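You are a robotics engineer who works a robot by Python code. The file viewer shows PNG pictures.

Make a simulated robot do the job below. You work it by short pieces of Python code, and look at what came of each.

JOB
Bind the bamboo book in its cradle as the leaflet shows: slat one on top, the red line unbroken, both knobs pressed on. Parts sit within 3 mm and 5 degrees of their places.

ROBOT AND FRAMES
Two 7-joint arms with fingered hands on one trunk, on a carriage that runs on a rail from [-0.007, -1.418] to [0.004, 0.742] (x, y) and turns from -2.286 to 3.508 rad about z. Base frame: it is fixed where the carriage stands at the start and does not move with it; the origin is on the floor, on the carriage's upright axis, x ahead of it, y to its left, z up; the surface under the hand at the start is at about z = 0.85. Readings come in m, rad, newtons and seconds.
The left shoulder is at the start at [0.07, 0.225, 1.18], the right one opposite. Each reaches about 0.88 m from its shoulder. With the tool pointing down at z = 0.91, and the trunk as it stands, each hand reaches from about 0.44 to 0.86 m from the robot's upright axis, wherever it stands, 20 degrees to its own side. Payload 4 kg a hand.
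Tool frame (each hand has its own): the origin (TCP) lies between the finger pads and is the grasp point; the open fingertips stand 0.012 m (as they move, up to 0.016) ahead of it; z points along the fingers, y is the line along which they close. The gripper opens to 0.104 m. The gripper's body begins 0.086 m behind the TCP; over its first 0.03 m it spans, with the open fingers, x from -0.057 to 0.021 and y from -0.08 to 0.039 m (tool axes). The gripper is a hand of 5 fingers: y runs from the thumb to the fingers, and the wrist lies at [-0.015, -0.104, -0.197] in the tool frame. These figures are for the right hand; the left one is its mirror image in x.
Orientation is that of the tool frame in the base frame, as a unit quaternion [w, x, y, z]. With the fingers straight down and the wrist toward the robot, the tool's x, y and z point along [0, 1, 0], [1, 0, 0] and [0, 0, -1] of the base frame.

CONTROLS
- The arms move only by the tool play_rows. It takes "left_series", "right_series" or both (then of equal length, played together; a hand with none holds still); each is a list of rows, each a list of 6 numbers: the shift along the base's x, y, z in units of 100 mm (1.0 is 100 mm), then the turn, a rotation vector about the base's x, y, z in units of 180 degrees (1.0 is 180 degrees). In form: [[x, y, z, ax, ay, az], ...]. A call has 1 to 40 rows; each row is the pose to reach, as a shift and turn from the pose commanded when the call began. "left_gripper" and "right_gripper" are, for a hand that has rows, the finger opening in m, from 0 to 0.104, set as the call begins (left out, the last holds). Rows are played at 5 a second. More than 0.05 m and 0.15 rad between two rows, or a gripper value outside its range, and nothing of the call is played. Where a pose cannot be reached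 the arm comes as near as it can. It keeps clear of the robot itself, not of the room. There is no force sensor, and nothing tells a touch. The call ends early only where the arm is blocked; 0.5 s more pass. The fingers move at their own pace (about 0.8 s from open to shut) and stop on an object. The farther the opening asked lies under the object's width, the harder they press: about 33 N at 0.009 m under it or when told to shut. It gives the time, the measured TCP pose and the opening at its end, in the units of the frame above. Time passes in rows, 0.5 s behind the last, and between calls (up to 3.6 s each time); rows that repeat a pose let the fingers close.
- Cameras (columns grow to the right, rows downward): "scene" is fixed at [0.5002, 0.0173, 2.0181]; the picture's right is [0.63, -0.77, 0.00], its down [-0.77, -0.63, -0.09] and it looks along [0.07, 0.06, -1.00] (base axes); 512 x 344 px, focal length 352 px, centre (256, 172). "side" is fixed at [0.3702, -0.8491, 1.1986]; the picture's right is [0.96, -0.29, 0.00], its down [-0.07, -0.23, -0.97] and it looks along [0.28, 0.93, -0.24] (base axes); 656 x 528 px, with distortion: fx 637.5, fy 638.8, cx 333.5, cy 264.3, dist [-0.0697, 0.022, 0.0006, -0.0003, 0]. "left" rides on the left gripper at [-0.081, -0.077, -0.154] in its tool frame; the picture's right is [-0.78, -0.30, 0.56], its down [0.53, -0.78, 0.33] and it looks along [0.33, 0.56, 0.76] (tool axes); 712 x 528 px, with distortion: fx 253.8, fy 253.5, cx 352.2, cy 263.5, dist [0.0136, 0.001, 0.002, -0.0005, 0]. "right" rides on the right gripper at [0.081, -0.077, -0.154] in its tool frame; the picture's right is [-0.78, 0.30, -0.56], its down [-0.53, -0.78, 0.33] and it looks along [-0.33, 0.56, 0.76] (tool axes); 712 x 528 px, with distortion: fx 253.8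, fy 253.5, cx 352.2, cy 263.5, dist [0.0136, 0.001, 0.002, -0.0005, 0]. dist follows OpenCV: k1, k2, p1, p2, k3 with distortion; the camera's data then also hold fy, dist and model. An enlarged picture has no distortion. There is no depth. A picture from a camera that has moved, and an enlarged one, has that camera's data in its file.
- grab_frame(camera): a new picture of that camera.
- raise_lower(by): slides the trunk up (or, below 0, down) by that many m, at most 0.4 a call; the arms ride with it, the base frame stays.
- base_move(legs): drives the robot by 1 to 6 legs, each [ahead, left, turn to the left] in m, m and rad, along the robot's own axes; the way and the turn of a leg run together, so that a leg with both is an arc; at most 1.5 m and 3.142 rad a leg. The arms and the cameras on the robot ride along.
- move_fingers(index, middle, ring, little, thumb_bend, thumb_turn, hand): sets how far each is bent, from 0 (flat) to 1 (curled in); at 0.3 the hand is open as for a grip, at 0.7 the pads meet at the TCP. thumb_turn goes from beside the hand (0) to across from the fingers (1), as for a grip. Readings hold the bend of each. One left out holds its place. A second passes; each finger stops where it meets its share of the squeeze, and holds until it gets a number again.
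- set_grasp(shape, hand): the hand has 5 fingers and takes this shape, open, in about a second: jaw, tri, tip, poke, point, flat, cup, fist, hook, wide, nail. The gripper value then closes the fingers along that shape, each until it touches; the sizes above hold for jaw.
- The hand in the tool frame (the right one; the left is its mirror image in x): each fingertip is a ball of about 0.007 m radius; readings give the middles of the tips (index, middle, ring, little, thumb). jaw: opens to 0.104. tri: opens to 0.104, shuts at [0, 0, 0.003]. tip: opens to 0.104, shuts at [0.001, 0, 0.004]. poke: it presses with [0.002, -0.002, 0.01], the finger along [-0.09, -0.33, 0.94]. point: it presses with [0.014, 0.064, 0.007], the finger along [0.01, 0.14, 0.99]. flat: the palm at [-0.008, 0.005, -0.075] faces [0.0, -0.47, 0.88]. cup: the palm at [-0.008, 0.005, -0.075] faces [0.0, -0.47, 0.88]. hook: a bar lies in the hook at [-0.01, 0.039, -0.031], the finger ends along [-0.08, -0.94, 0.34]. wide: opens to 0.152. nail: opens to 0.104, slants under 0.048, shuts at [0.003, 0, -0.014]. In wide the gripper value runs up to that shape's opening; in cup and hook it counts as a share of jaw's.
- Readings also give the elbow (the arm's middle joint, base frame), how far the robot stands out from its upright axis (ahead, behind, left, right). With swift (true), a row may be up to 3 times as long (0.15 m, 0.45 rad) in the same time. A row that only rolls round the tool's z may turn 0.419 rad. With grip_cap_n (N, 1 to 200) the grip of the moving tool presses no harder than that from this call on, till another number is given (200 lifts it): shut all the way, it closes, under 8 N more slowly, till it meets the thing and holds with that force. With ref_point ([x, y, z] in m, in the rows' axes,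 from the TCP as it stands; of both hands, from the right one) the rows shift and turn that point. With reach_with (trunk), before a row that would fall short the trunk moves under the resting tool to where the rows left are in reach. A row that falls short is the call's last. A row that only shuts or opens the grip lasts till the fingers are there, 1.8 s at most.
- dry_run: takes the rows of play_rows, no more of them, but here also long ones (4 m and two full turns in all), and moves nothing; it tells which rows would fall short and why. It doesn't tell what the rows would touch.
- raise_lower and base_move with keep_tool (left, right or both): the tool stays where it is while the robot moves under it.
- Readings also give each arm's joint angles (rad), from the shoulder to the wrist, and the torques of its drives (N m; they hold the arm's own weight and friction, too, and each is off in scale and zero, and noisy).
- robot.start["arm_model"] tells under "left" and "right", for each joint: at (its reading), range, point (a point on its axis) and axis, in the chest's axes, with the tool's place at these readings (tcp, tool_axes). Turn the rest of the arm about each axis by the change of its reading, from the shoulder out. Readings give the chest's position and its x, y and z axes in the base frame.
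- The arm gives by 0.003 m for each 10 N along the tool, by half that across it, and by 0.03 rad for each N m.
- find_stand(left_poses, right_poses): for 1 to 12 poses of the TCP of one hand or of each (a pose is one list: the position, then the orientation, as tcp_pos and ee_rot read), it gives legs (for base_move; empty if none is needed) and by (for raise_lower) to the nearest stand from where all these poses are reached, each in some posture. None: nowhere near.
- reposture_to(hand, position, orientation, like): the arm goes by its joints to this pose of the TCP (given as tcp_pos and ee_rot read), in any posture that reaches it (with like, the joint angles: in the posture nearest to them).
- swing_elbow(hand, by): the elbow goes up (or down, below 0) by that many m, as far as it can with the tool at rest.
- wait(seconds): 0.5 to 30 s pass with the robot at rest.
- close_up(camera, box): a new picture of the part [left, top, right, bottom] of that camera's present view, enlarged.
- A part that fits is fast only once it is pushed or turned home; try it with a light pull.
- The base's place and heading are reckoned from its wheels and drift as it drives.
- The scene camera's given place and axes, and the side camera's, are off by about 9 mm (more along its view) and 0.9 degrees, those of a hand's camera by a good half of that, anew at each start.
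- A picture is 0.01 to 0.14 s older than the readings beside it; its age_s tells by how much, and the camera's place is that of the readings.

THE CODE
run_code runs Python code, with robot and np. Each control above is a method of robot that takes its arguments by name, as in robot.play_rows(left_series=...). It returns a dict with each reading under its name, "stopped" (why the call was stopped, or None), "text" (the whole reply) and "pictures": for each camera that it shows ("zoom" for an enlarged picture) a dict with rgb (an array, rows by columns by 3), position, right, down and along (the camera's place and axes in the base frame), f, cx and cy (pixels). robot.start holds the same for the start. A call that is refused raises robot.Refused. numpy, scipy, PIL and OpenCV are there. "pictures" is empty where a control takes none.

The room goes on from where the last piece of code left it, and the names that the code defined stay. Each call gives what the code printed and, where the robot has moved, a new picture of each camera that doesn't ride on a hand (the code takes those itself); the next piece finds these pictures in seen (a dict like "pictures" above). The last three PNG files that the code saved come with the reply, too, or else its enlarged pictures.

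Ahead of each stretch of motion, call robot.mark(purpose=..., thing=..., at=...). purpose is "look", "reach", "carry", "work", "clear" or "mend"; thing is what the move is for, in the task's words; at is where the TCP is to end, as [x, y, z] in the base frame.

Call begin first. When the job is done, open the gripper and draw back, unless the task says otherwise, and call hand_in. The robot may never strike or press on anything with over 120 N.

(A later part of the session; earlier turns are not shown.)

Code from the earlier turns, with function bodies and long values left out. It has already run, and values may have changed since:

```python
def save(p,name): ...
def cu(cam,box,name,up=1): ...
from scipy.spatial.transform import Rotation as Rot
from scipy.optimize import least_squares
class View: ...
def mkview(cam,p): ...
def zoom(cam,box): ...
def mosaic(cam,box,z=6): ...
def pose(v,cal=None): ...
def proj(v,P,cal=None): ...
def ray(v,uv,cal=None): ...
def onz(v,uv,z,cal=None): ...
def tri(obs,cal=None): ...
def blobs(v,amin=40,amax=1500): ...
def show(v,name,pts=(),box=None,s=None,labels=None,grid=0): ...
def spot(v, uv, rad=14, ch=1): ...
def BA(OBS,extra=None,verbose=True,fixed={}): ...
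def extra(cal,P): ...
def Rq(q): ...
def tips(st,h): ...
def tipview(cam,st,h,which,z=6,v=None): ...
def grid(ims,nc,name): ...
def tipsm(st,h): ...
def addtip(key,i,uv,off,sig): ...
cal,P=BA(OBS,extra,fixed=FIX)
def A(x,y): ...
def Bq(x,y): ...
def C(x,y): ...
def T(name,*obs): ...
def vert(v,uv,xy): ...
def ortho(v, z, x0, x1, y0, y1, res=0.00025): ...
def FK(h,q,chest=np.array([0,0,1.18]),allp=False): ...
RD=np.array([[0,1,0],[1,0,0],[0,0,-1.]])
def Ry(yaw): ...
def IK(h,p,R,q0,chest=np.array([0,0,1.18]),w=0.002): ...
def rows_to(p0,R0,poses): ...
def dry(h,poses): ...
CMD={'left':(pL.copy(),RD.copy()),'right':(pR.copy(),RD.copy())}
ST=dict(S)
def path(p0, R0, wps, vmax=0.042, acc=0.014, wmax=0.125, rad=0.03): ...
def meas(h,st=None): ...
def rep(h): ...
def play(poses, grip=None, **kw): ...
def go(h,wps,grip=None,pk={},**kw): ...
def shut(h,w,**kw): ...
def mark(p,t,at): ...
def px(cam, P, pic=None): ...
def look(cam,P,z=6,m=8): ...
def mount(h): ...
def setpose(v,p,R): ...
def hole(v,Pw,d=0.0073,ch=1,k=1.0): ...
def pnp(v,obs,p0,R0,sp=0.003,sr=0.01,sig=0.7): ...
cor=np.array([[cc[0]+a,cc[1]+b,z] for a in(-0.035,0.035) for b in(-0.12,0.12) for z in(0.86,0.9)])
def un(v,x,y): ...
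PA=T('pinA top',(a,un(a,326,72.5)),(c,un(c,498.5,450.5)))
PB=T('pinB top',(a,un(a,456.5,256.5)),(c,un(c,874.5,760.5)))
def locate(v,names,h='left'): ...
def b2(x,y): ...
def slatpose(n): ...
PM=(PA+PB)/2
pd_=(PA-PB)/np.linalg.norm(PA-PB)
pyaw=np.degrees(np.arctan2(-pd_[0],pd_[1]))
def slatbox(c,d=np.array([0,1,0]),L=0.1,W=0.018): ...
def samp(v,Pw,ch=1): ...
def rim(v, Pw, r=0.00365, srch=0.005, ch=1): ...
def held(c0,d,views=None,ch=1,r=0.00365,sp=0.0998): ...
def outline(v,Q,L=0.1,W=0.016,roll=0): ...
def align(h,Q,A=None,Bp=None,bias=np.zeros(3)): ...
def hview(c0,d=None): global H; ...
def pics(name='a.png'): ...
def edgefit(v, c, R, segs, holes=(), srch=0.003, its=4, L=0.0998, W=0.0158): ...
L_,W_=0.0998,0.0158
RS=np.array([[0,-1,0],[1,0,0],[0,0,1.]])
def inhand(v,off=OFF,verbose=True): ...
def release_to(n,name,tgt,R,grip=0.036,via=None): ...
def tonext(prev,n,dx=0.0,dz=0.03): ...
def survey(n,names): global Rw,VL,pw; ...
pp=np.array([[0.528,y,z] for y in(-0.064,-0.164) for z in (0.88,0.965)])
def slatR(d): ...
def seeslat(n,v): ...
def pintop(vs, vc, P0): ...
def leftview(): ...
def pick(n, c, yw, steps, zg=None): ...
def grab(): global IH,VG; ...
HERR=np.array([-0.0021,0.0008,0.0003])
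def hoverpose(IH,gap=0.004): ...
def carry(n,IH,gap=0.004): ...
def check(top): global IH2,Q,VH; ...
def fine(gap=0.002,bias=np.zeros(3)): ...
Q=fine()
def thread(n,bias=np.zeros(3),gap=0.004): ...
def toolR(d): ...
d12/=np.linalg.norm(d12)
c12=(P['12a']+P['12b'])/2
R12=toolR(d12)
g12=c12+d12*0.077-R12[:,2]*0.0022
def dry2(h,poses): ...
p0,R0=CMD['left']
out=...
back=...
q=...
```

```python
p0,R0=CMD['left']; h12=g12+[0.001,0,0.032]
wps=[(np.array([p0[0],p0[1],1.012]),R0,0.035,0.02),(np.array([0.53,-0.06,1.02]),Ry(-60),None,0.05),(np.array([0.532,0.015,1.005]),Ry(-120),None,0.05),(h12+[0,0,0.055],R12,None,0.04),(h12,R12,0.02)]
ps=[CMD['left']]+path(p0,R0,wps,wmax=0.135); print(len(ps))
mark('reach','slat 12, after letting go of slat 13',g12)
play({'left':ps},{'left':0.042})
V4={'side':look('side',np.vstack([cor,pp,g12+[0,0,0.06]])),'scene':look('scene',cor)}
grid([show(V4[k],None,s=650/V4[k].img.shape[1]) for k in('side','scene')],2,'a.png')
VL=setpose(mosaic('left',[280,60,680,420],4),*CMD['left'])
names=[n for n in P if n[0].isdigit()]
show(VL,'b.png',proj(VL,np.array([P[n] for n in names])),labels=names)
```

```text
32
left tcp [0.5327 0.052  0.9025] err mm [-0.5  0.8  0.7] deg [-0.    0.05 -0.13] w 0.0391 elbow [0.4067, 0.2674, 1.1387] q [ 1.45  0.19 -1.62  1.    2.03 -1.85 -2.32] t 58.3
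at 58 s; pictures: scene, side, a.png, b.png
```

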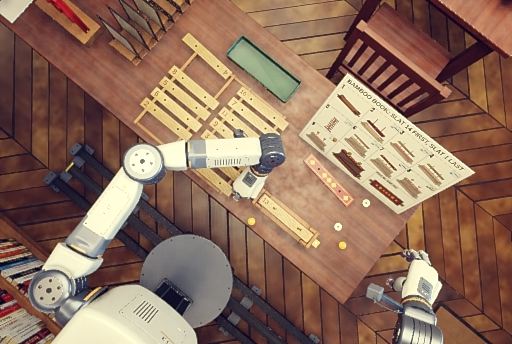

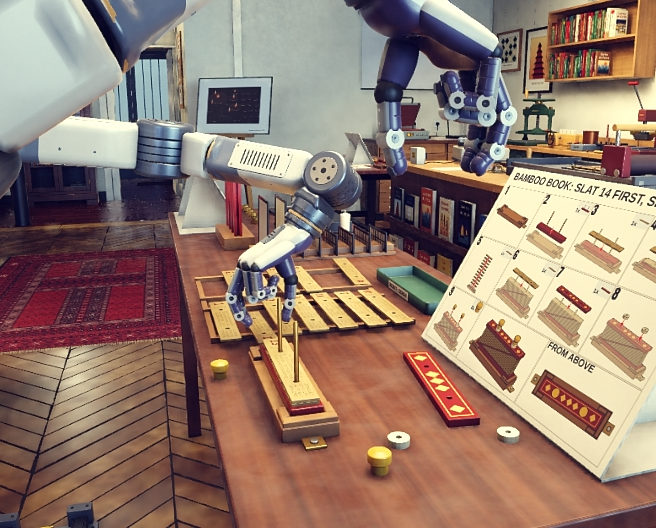

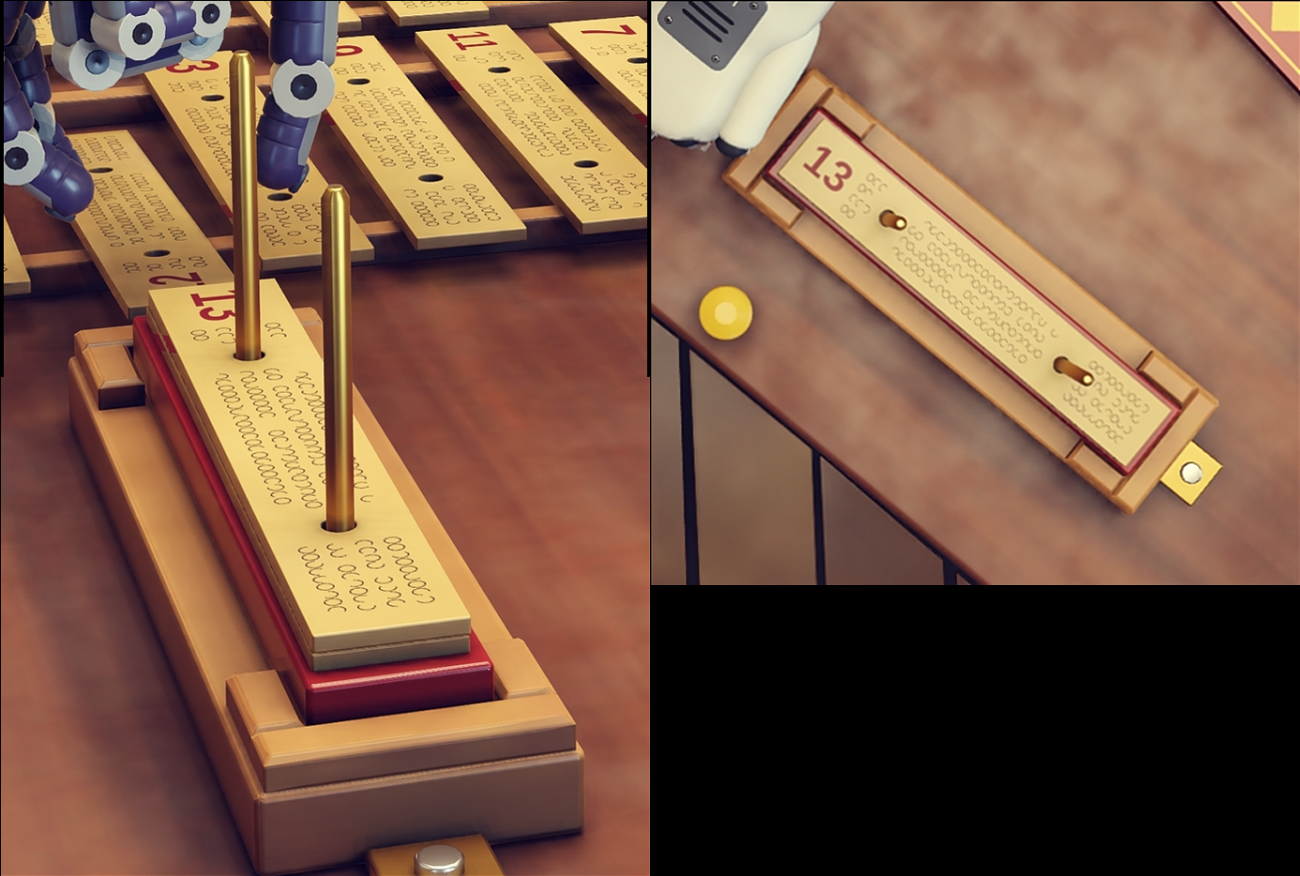

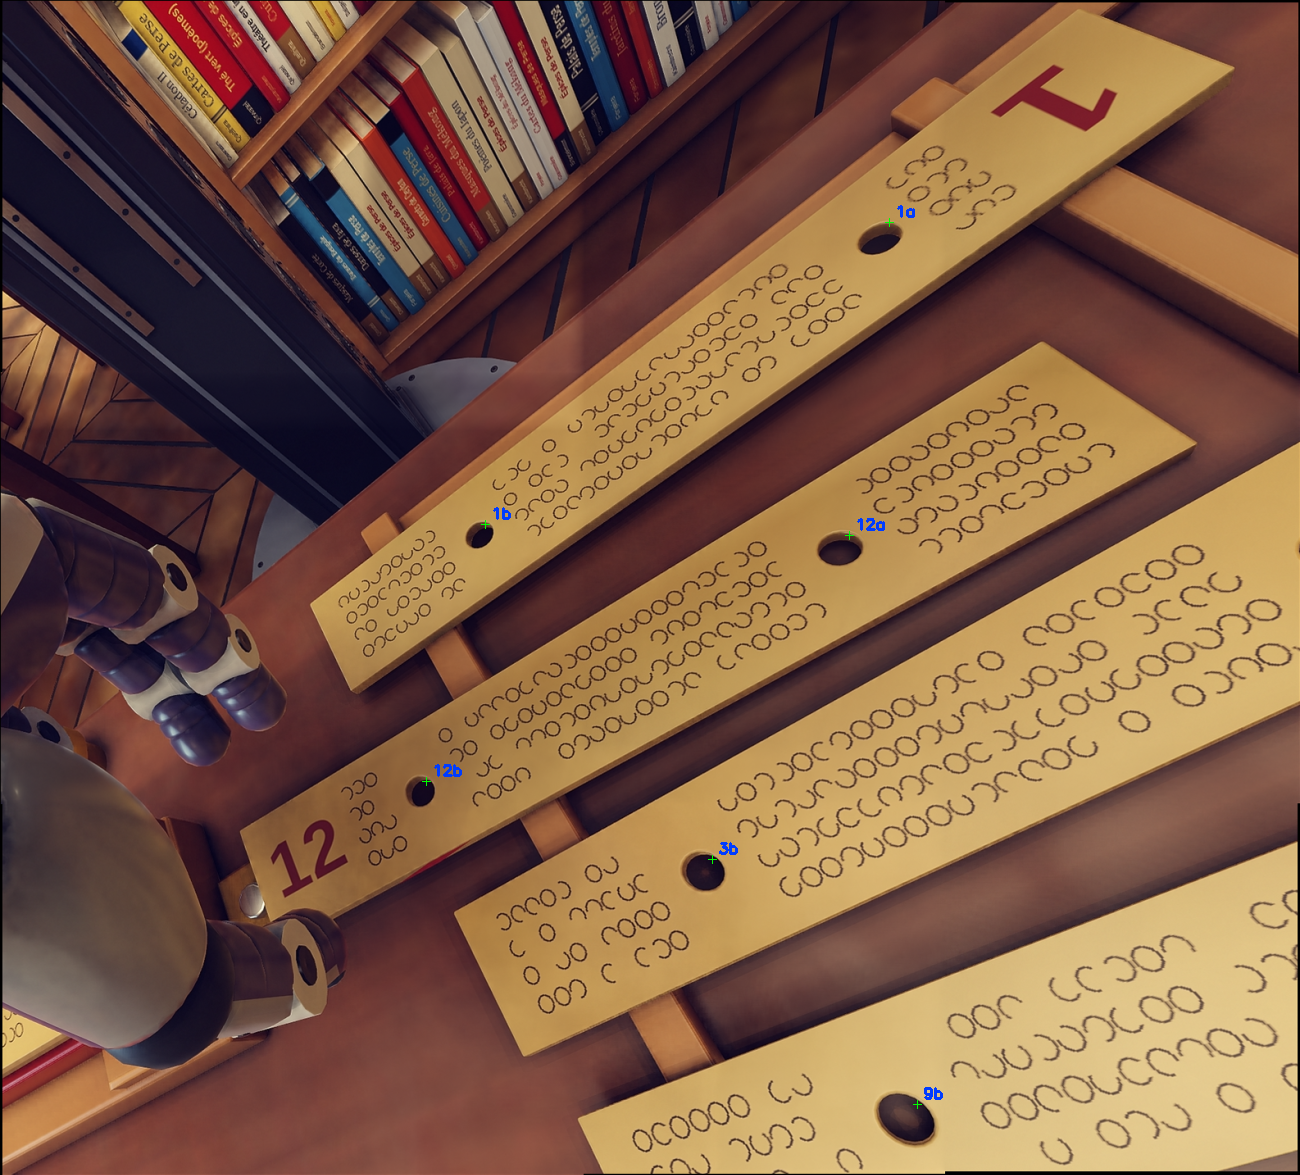

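```python
def locate(v,names,h='left'):
    setpose(v,*CMD[h]); obs=[]
    for n in names:
        x=rim(v,P[n])
        if x is not None and abs(x[2]-0.00365)<0.0004: obs.append((P[n],x[0]))
        else: print('skip',n)
    return pnp(v,obs,*CMD[h],sig=0.4)
pw,Rw=locate(VL,['1a','1b','12a','12b','3b','9b'])
def pins():
    global PA,PB,PM,pd_,pyaw
    v=look('scene',np.array([PA,PB]),m=6); new=[]
    for P0 in (PA,PB):
        q=P0
        for i in range(3): q,a=pintop(None,v,q)
        q=q-[0.0002,0,0]
        print('pin',q,'moved mm',((q-P0)*1000).round(2),round(a,1))
        new.append(q if 20<a<45 and np.linalg.norm(q-P0)<0.002 else P0)
    PA,PB=new; PM=(PA+PB)/2; pd_=(PA-PB)/np.linalg.norm(PA-PB); pyaw=np.degrees(np.arctan2(-pd_[0],pd_[1]))
pins()
dW=pw-CMD['left'][0]; g=g12-dW
mark('reach','slat 12',g)
go('left',[(g+[0,0,0.014],R12,0.012,0.006),(g,R12,0.006)])
SEGE=[((-L_,-0.014,0),(-L_,0.014,0),(-1,0,0)),((-0.097,W_,0),(0.05,W_,0),(0,1,0)),((-0.097,-W_,0),(0.05,-W_,0),(0,-1,0))]
def leftviewE(): return setpose(mosaic('left',[280,40,680,380],5),*CMD['left'])
def inhandE(v,init=None):
    v2=View(); v2.__dict__.update(v.__dict__); setpose(v2,np.zeros(3),RD)
    c,R=init or (np.array([0.0,-0.077,-0.002]),RS)
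    c,R,n,e=edgefit(v2,c,R,SEGE,[(-0.0499,0,0),(0.0499,0,0)],srch=0.004)
    print('in hand: centre mm',(c*1000).round(2),'at grip',((c+R[:,0]*0.077)*1000).round(2),'deg',np.degrees(Rot.from_matrix(R@RS.T).as_rotvec()).round(2),n,round(e,2)); return c,R
v=leftviewE(); IH=inhandE(v); show(v,'a.png')
```

```text
pnp n 6 dpos mm [-1.04  2.61  0.23] deg [ 0.2   0.32 -0.06] res px [0.1 0.1 0.1 0.3 0.2 0.1]
pin [ 0.5286 -0.0638  0.9632] moved mm [ 0.81  0.1  -0.  ] 31.6
pin [ 0.5271 -0.1634  0.9632] moved mm [ 0.35  0.17 -0.  ] 32.4
left tcp [0.5319 0.0503 0.869 ] err mm [-1.3  1.7 -0.5] deg [0.08 0.29 0.02] w 0.0391 elbow [0.4057, 0.2596, 1.1219] q [ 1.4   0.17 -1.62  0.96  1.99 -1.82 -2.35] t 59.6
in hand: centre mm [ -0.47 -77.01  -2.02] at grip [-0.63 -0.01 -1.33] deg [ 0.52 -0.35  0.12] 155 0.02
at 60 s; pictures: scene, side, a.png
```

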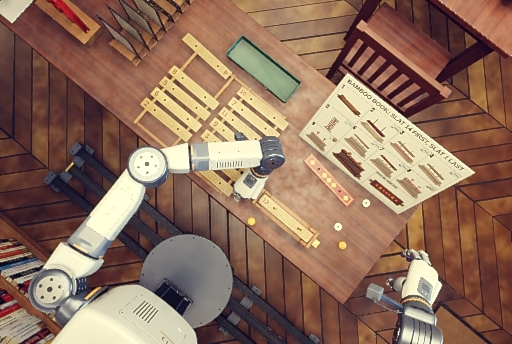

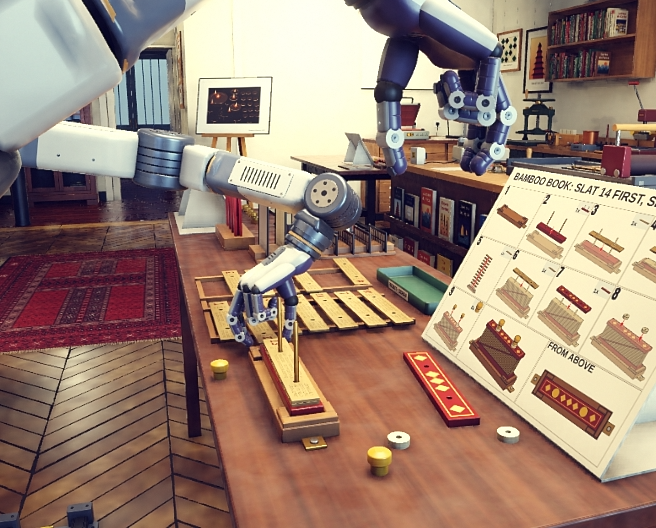

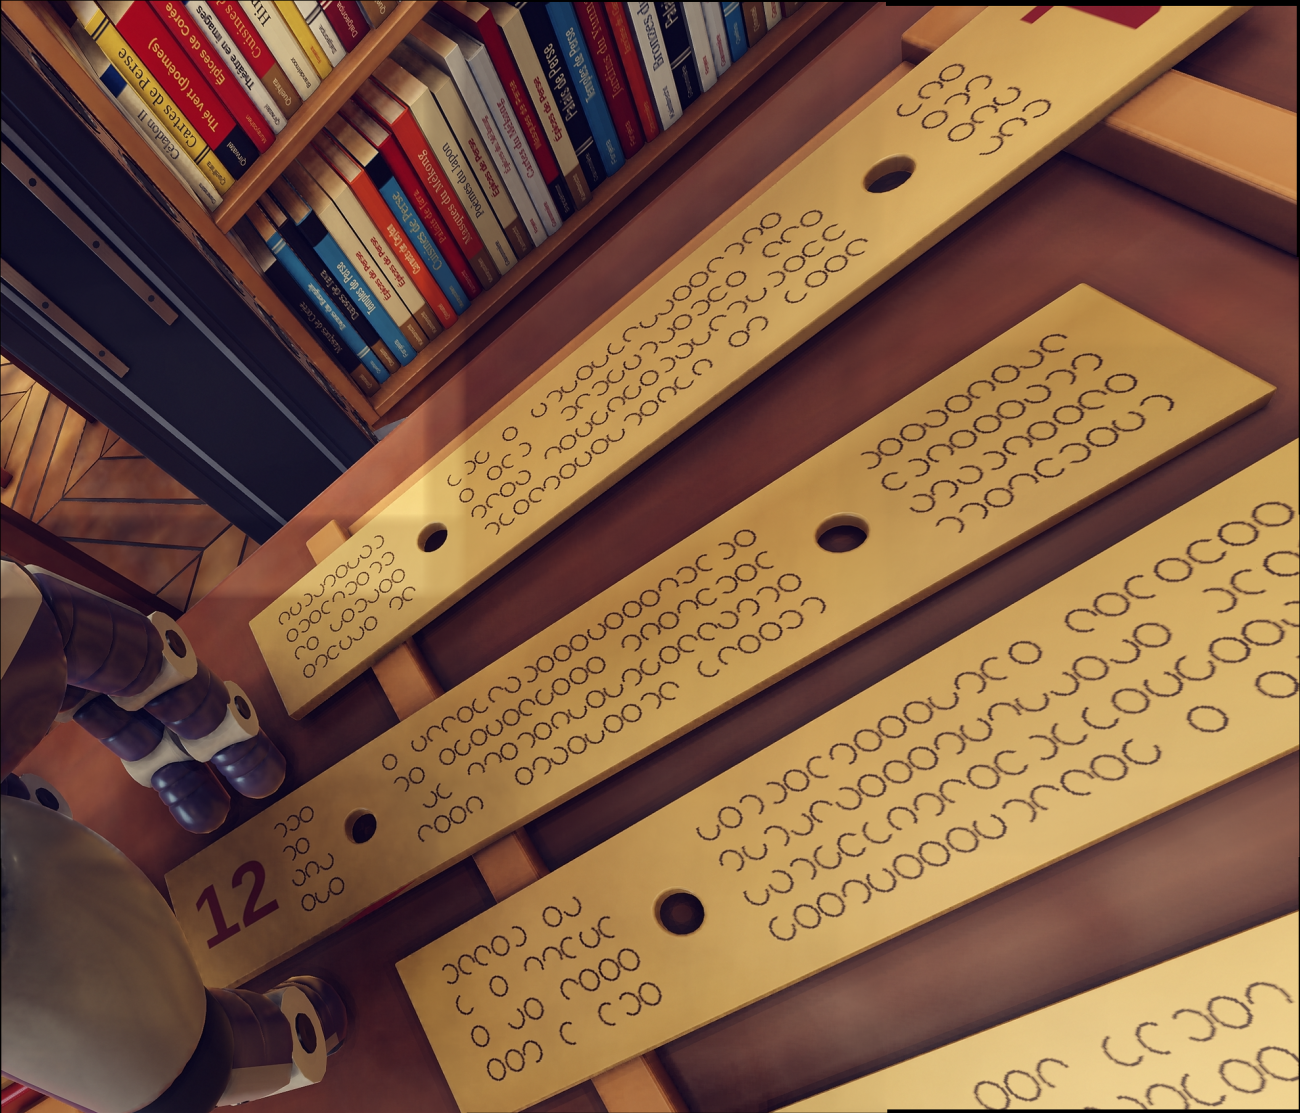

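```python
shut('left',0.0,grip_cap_n=25)
IH=inhandE(leftviewE())
p0,R0=CMD['left']
mark('carry','slat 12 onto the pins',[0.53,-0.037,0.899])
go('left',[(p0+[0,0,0.06],R0,0.014)])
v=leftviewE(); show(v,'a.png'); IH=inhandE(v,IH)
show(look('side',slatbox(c12+[0,0,0.06]),m=20),'b.png')
```

```text
left tcp [0.5319 0.0502 0.8693] err mm [-1.3  1.6 -0.2] deg [0.08 0.29 0.02] w 0.0226 elbow [0.4045, 0.2608, 1.1186] q [ 1.4   0.17 -1.62  0.96  1.99 -1.82 -2.35] t 60.9
in hand: centre mm [ -0.31 -77.16  -1.99] at grip [-0.21 -0.17 -1.11] deg [ 0.65  0.08 -0.08] 158 0.02
left tcp [0.5325 0.049  0.9301] err mm [-0.7  0.4  0.6] deg [0.08 0.13 0.03] w 0.0218 elbow [0.4047, 0.268, 1.1494] q [ 1.48  0.19 -1.58  1.02  2.05 -1.89 -2.29] t 62.3
in hand: centre mm [ -0.17 -76.6   -4.96] at grip [ 0.84  0.39 -4.02] deg [ 0.7  -1.28 -0.76] 108 0.39
at 62 s; pictures: scene, side, a.png, b.png
```

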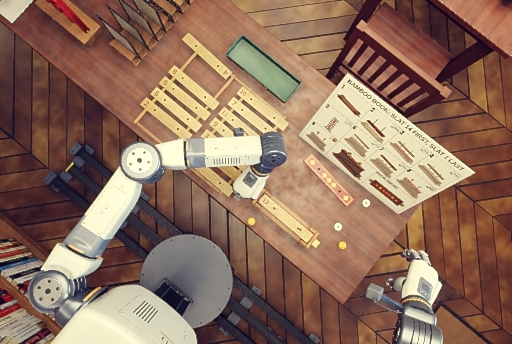

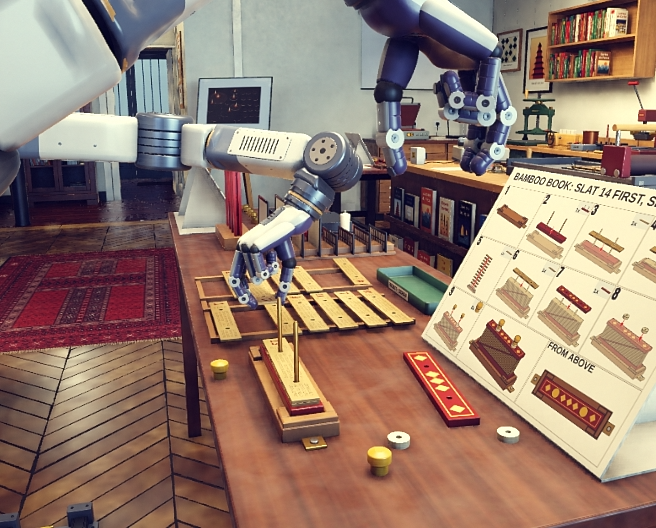

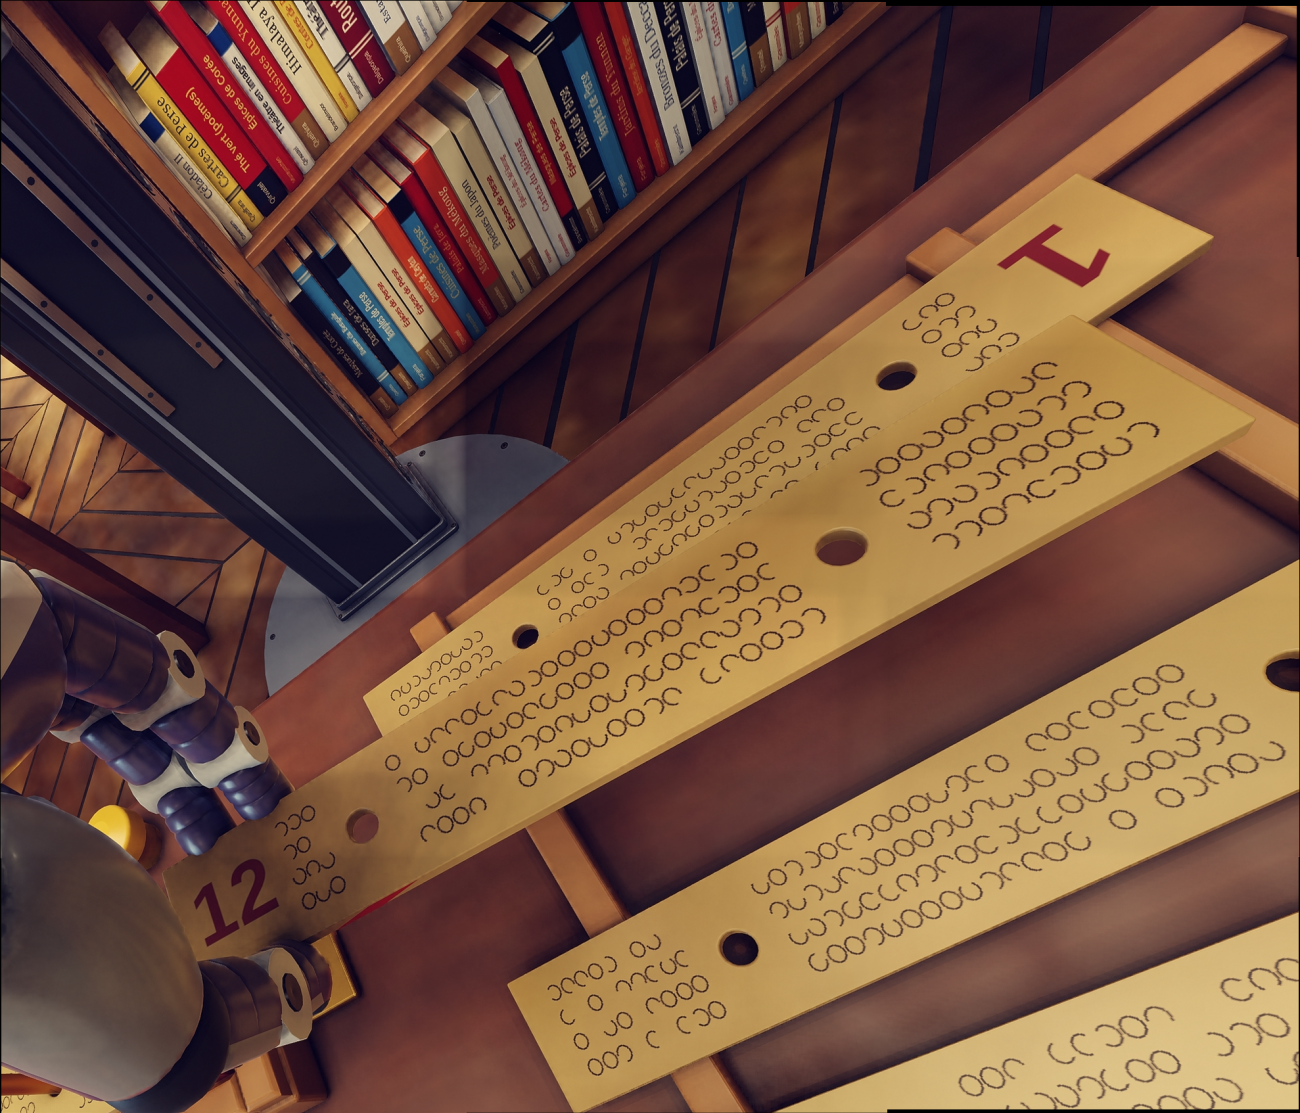

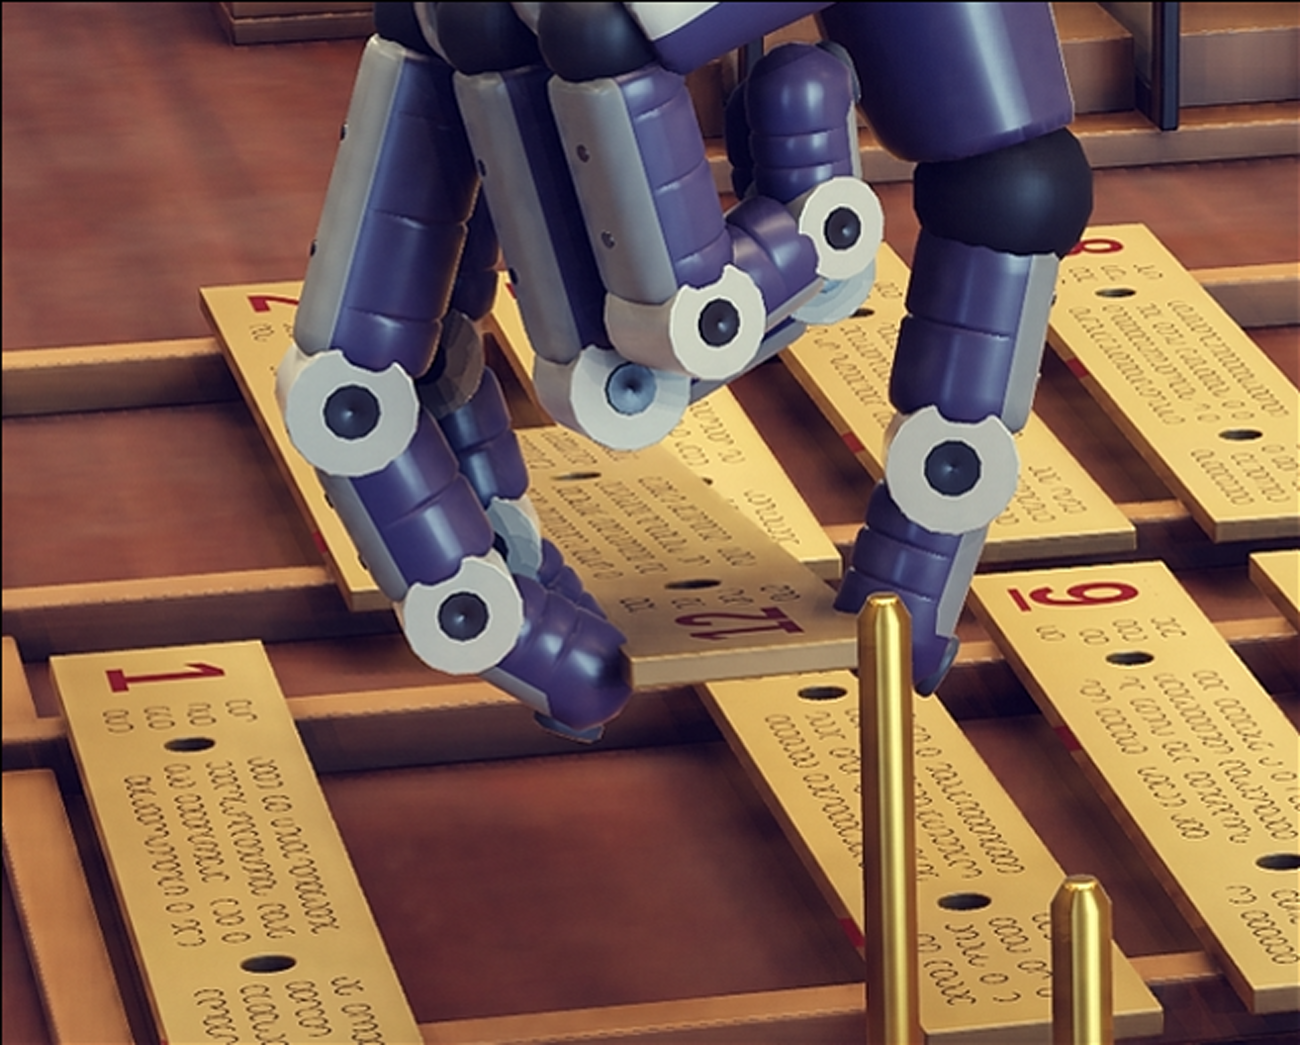

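```python
v2=View(); v2.__dict__.update(v.__dict__); setpose(v2,np.zeros(3),RD)
ob=[((-L_,-W_,0),(1073,316)),((-L_,W_,0),(1255,420)),((-0.0499,0,0),(841,547)),((0.0499,0,0),(362,826))]
def f(x):
    R=Rot.from_rotvec(x[3:]).as_matrix()@RS; c=np.array([0,-0.077,-0.002])+x[:3]
    return np.concatenate([proj(v2,c+R@np.array(q))-un(v,*uv) for q,uv in ob]+[(c+R[:,0]*0.077-[-0.0002,-0.0002,-0.0013])/0.0005])
s=least_squares(f,np.zeros(6),x_scale=0.001); print(s.x[:3]*1000,np.degrees(s.x[3:]),s.fun.round(1))
IH=(np.array([0,-0.077,-0.002])+s.x[:3],Rot.from_rotvec(s.x[3:]).as_matrix()@RS)
def hoverE(IH,gap):
    c,R=IH; Rs=slatR(pd_); d=R[:,0]; t=Rs[:,0]
    Rn=slatR(d); Dm=Rs@Rn.T; top=np.array([PM[0],PM[1],PM[2]+0.004+gap])
    return top-Dm@c-HERR,Dm@RD,top
HERR=np.array([-0.003,0.0008,-0.0003])
hov,Rh,top=hoverE(IH,0.009); print(hov,Rh)
Dp=Rh@Ry(0).T
def Rm(y): return Ry(y)@(Ry(0).T@Rh)
p0,R0=CMD['left']
wps=[(np.array([p0[0],p0[1],0.985]),Rm(-178),0.025,0.03),(np.array([0.53,0.035,1.02]),Rm(-120),None,0.05),(np.array([0.53,0.0,1.025]),Rm(-60),None,0.05),(hov+[0,0,0.035],Rh,None,0.015),(hov,Rh,0.009)]
ps=path(p0,R0,wps,wmax=0.125); print(len(ps)); dry2('left',ps[::2])
```

```text
[-0.234  -0.2113 -3.3339] [3.106  0.2825 0.0736] [-1.4 -0.8  0.9  0.3  0.2  1.3  0.2 -0.9 -0.2 -0.2  0.3]
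[ 0.5323 -0.0371  0.9777] [[ 0.0154  0.9999 -0.0008]
 [ 0.9984 -0.0154 -0.0541]
 [-0.0541  0.0001 -0.9985]]
33
every row is in reach
left fingertips at the last pose, as now bent (base frame): [[0.55, -0.045, 0.974], [0.552, -0.028, 0.973], [0.527, -0.008, 1.041], [0.527, 0.004, 1.046], [0.511, -0.037, 0.975]]
at 62 s; pictures: scene, side
```

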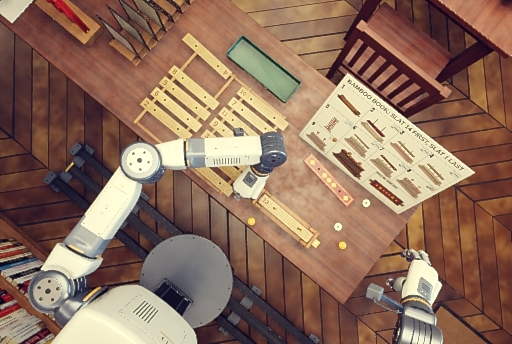

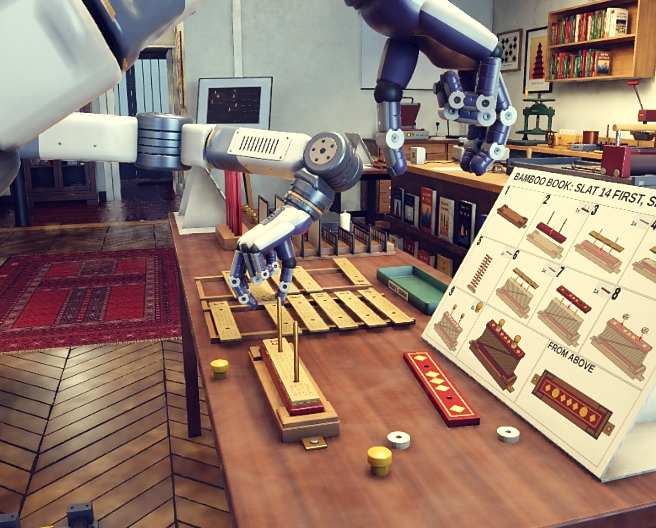

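```python
play({'left':ps})
def checkE(top):
    global Q,IH2,VH
    hview(top); Q=held(top,pd_); VH=leftviewE(); IH2=inhandE(VH,IH); pics()
    return Q
Q=checkE(top); show(VH,'b.png')
```

```text
left tcp [ 0.5314 -0.0379  0.9776] err mm [-0.9 -0.8 -0.1] deg [ 0.02 -0.03 -0.17] w 0.0218 elbow [0.3849, 0.2816, 1.3003] q [ 1.96  0.22 -2.01  1.86  1.15 -1.14  1.8 ] t 69.4
holes [ 0.5289 -0.0633  0.9759] [ 0.5251 -0.163   0.9756] n 4 res 1.38 vs pins mm [ 0.38  0.49 12.7 ] [-2.07  0.46 12.38]
in hand: centre mm [ -1.66 -76.83  -6.27] at grip [-0.12  0.01 -1.54] deg [ 3.52  0.34 -1.14] 158 0.03
at 69 s; pictures: scene, side, a.png, b.png
```

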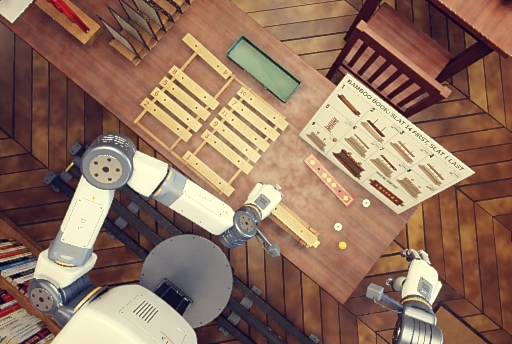

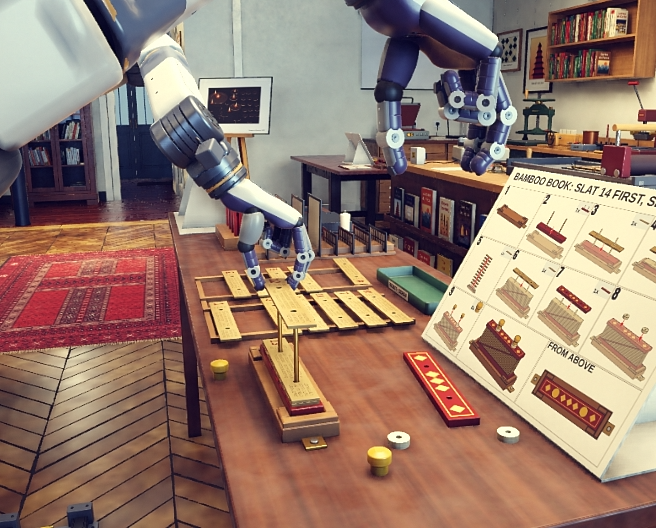

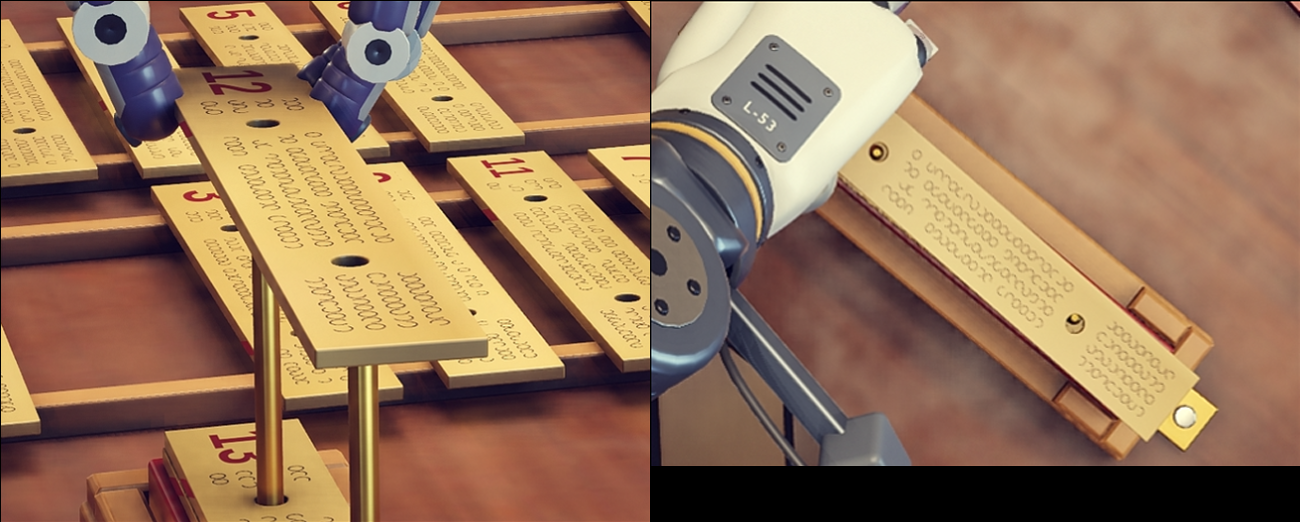

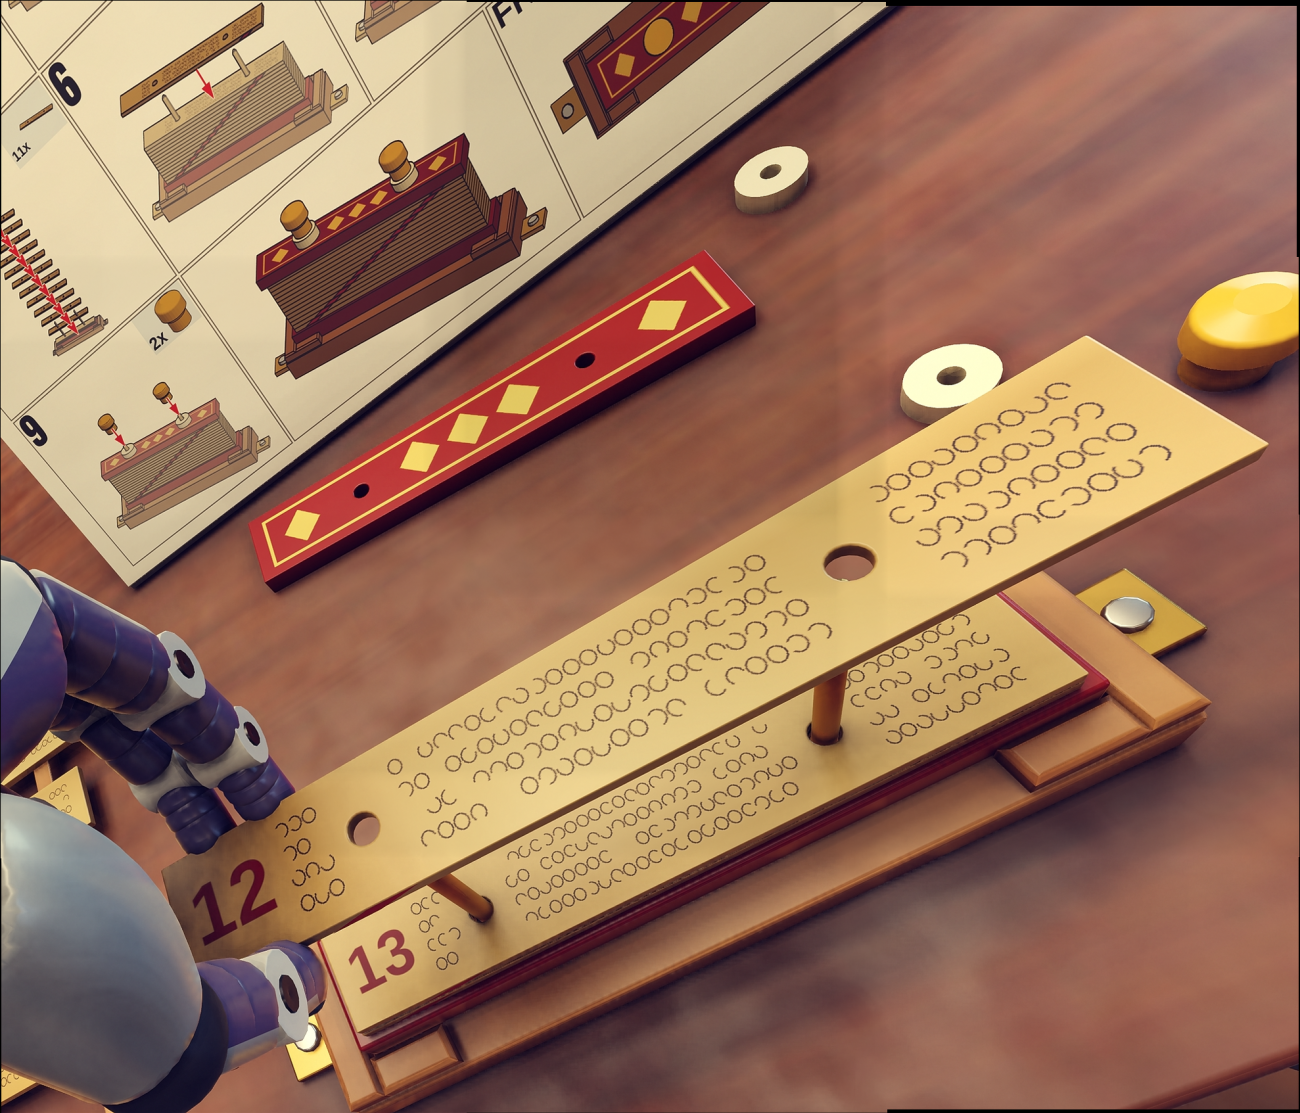

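```python
IH=IH2
p1,R1,zt=align('left',Q); zt2=PM[2]+0.006
go('left',[(p1+[0,0,-0.002],R1,0.003,0.001),(p1+[0,0,zt2-zt],R1,0.003)])
Q=checkE(np.array([PM[0],PM[1],zt2]))
```

```text
correct mm [ 0.84 -0.48  0.  ] deg [-0.19  0.    1.41]
left tcp [ 0.5298 -0.0378  0.9708] err mm [-1.4 -0.4 -0.1] deg [ 0.21  0.02 -0.04] w 0.0218 elbow [0.3869, 0.2764, 1.2972] q [ 1.95  0.21 -2.02  1.85  1.14 -1.15  1.83] t 70.6
holes [ 0.5288 -0.0643  0.9692] [ 0.5276 -0.164   0.9687] n 4 res 1.6 vs pins mm [ 0.24 -0.46  5.96] [ 0.42 -0.58  5.48]
in hand: centre mm [ -1.69 -76.81  -6.19] at grip [-0.18  0.03 -1.39] deg [ 3.58  0.43 -1.11] 156 0.02
at 71 s; pictures: scene, side, a.png
```

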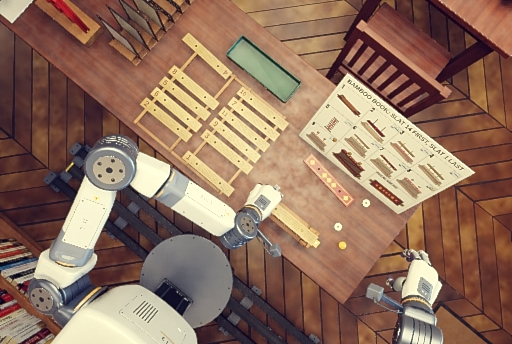

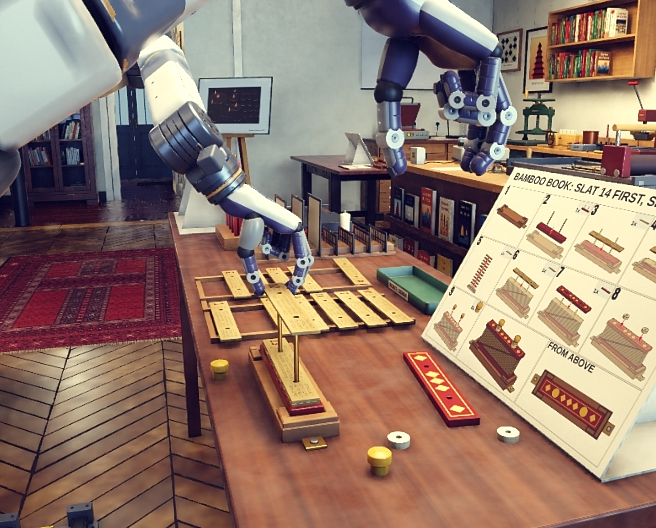

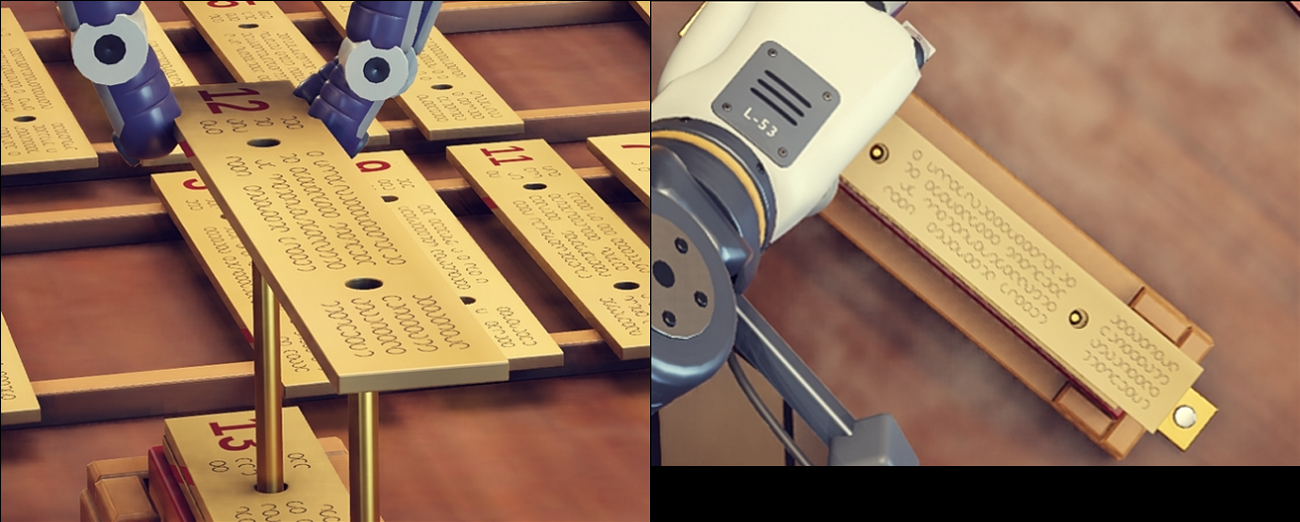

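```python
IH=IH2; p0,R0=CMD['left']; zt=Q.mean(0)[2]; z1=PM[2]-0.008; p0=p0+[-0.0001,0.0004,0]
go('left',[(p0+[0,0,-0.002],R0,0.002,0.001),(p0+[0,0,z1-zt],R0,0.003)])
Q1=checkE(np.array([PM[0],PM[1],z1])); pit=np.degrees(Rot.from_matrix(IH2[1]@RS.T).as_rotvec())[0]
if pit>1.5 and Q1[:,2].max()<PM[2]-0.002:
    go('left',[(p0+[0,0,0.897-zt],R0,0.010)])
    c0=np.array([PM[0],PM[1],0.897]); v=look('side',np.vstack([slatbox(c0),PA,PB])); show(v,'b.png',s=1.2); inhandE(leftviewE(),IH2)
```

```text
left tcp [ 0.5314 -0.0369  0.9577] err mm [0.3 0.1 0.5] deg [ 0.21  0.02 -0.04] w 0.0218 elbow [0.3874, 0.2761, 1.2882] q [ 1.92  0.21 -2.03  1.86  1.11 -1.15  1.85] t 72.0
holes [ 0.5277 -0.0633  0.9564] [ 0.5277 -0.1632  0.9576] n 4 res 7.49 vs pins mm [-0.84  0.5  -6.89] [ 0.52  0.28 -5.68]
in hand: centre mm [ -1.33 -77.29  -4.64] at grip [-0.42 -0.37 -1.05] deg [ 2.68  0.43 -0.67] 160 0.06
left tcp [ 0.5314 -0.0356  0.8977] err mm [ 0.3  1.4 -1.2] deg [ 0.21  0.02 -0.04] w 0.0218 elbow [0.4013, 0.2761, 1.2392] q [ 1.76  0.2  -2.04  1.82  0.94 -1.16  1.9 ] t 73.8
in hand: centre mm [ -1.45 -79.17  -6.17] at grip [-0.15 -2.31 -1.74] deg [ 3.3   0.41 -0.96] 156 0.01
at 74 s; pictures: scene, side, a.png, b.png
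```

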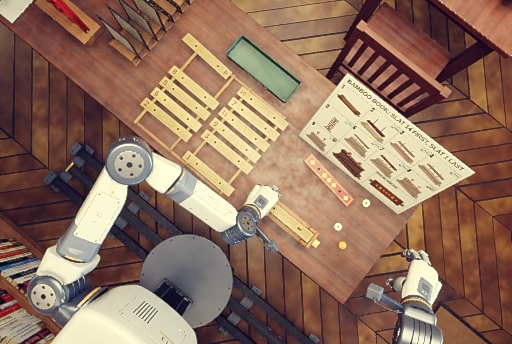

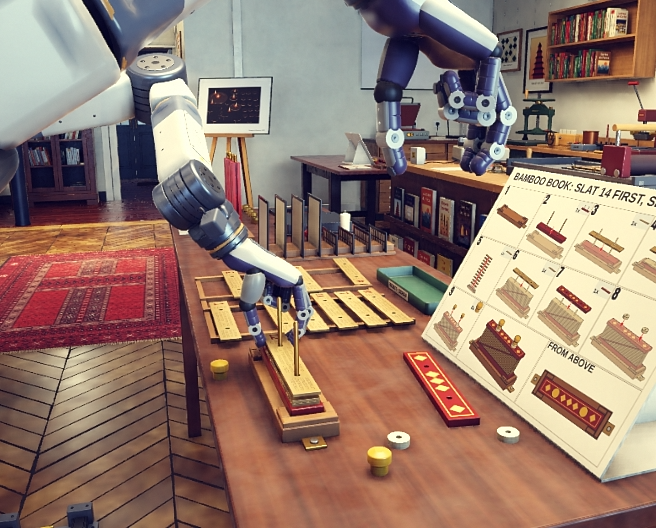

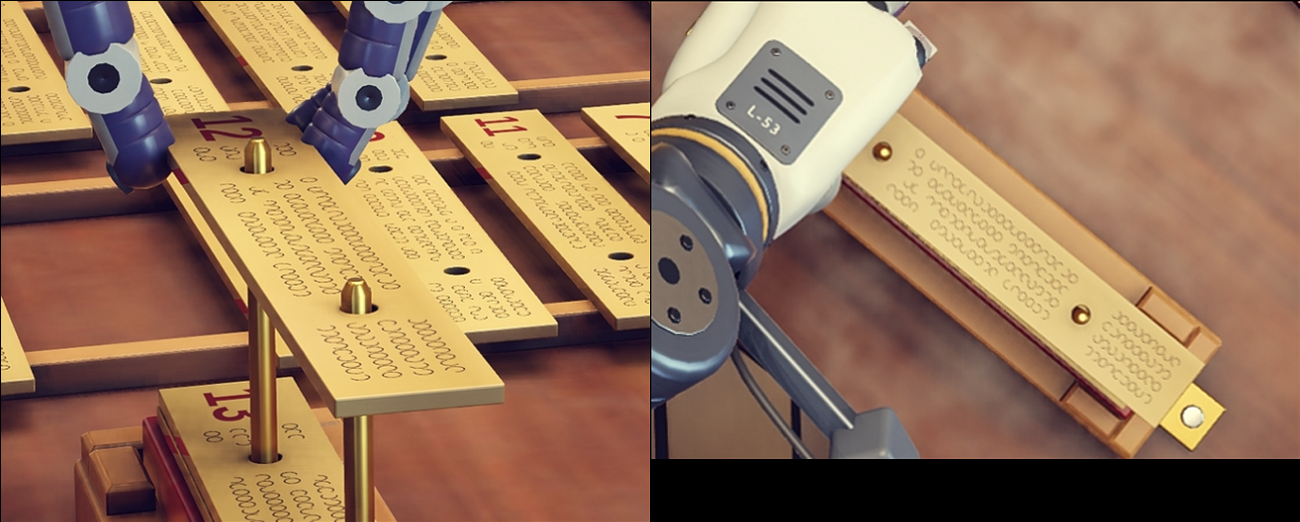

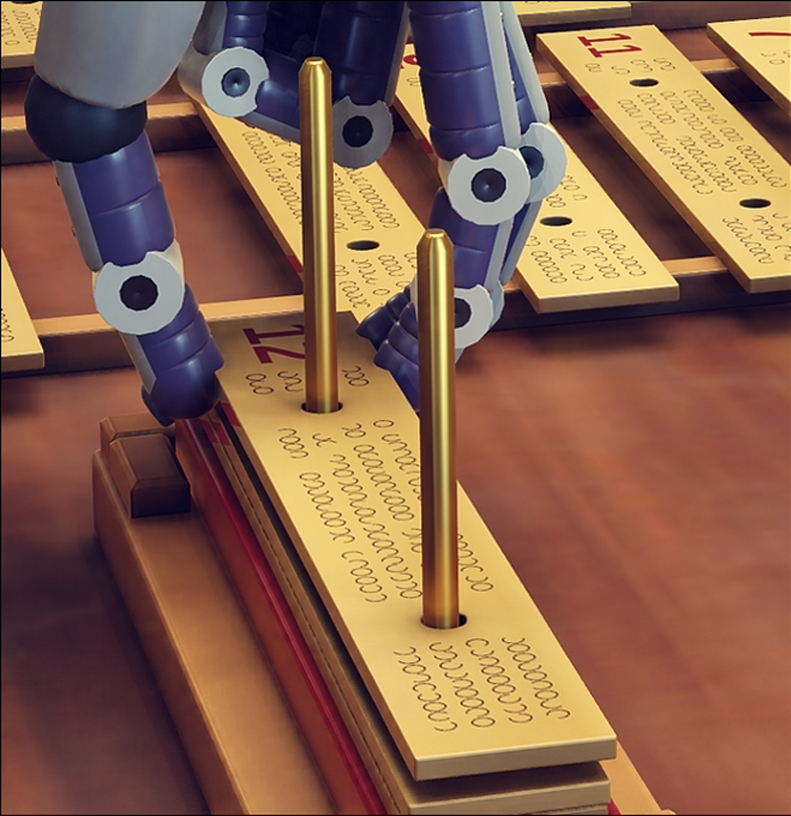

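```python
tonext(12,11,0.0007)
def stackpic(name='a.png'):
    global V4
    V4={'side':look('side',np.vstack([cor,pp])),'scene':look('scene',cor)}
    grid([show(V4[k],None,s=650/V4[k].img.shape[1]) for k in('side','scene')],2,name)
stackpic(); pins()
def remap(ns):
    pts=np.array([P[f'{n}{e}'] for n in ns for e in 'ab']); v=look('scene',pts,m=8); 
    for n in ns:
        out=[]
        for e in 'ab':
            x=rim(v,P[f'{n}{e}'],srch=0.008)
            if x is None or x[1]<60 or abs(x[2]-0.00365)>0.0004: out.append('hidden'); continue
            q=onz(v,x[0],P[f'{n}{e}'][2]); out.append(((q-P[f'{n}{e}'])*1000)[:2].round(1)); P[f'{n}{e}']=q
        print(n,*out)
remap([2,6,5,8,4])
VL=setpose(mosaic('left',[250,120,560,420],5),*CMD['left']); cs,ys=seeslat(11,VL); print(ys,slatpose(11)[2]); show(VL,'b.png')
```

```text
left tcp [0.6695 0.1664 0.8948] err mm [-1.4  0.5 -0.7] deg [-0.16  0.    0.23] w 0.0355 elbow [0.3624, 0.3957, 1.2215] q [ 1.75  0.58 -2.09  1.53  1.08 -0.82  1.25] t 78.1
pin [ 0.5285 -0.0637  0.9632] moved mm [-0.08  0.12  0.  ] 31.2
pin [ 0.5272 -0.1633  0.9632] moved mm [0.11 0.13 0.  ] 32.4
2 [-0.  -0.2] hidden
6 [-0.1 -0.1] [0.  0.1]
5 [-0. -0.] [ 0. -0.]
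8 [-0.  0.] [-0. -0.]
4 [-0.  0.] [0. 0.]
raw dz mm -0.6 tilt [ 0.34 -0.75 -0.14] 98 0.04
slat seen at [0.6724 0.1738 0.8631] vs map mm [ 1.98 -0.13 -0.18]
-1.0182899509559704 -0.8800634854483684
at 78 s; pictures: scene, side, a.png, b.png
```

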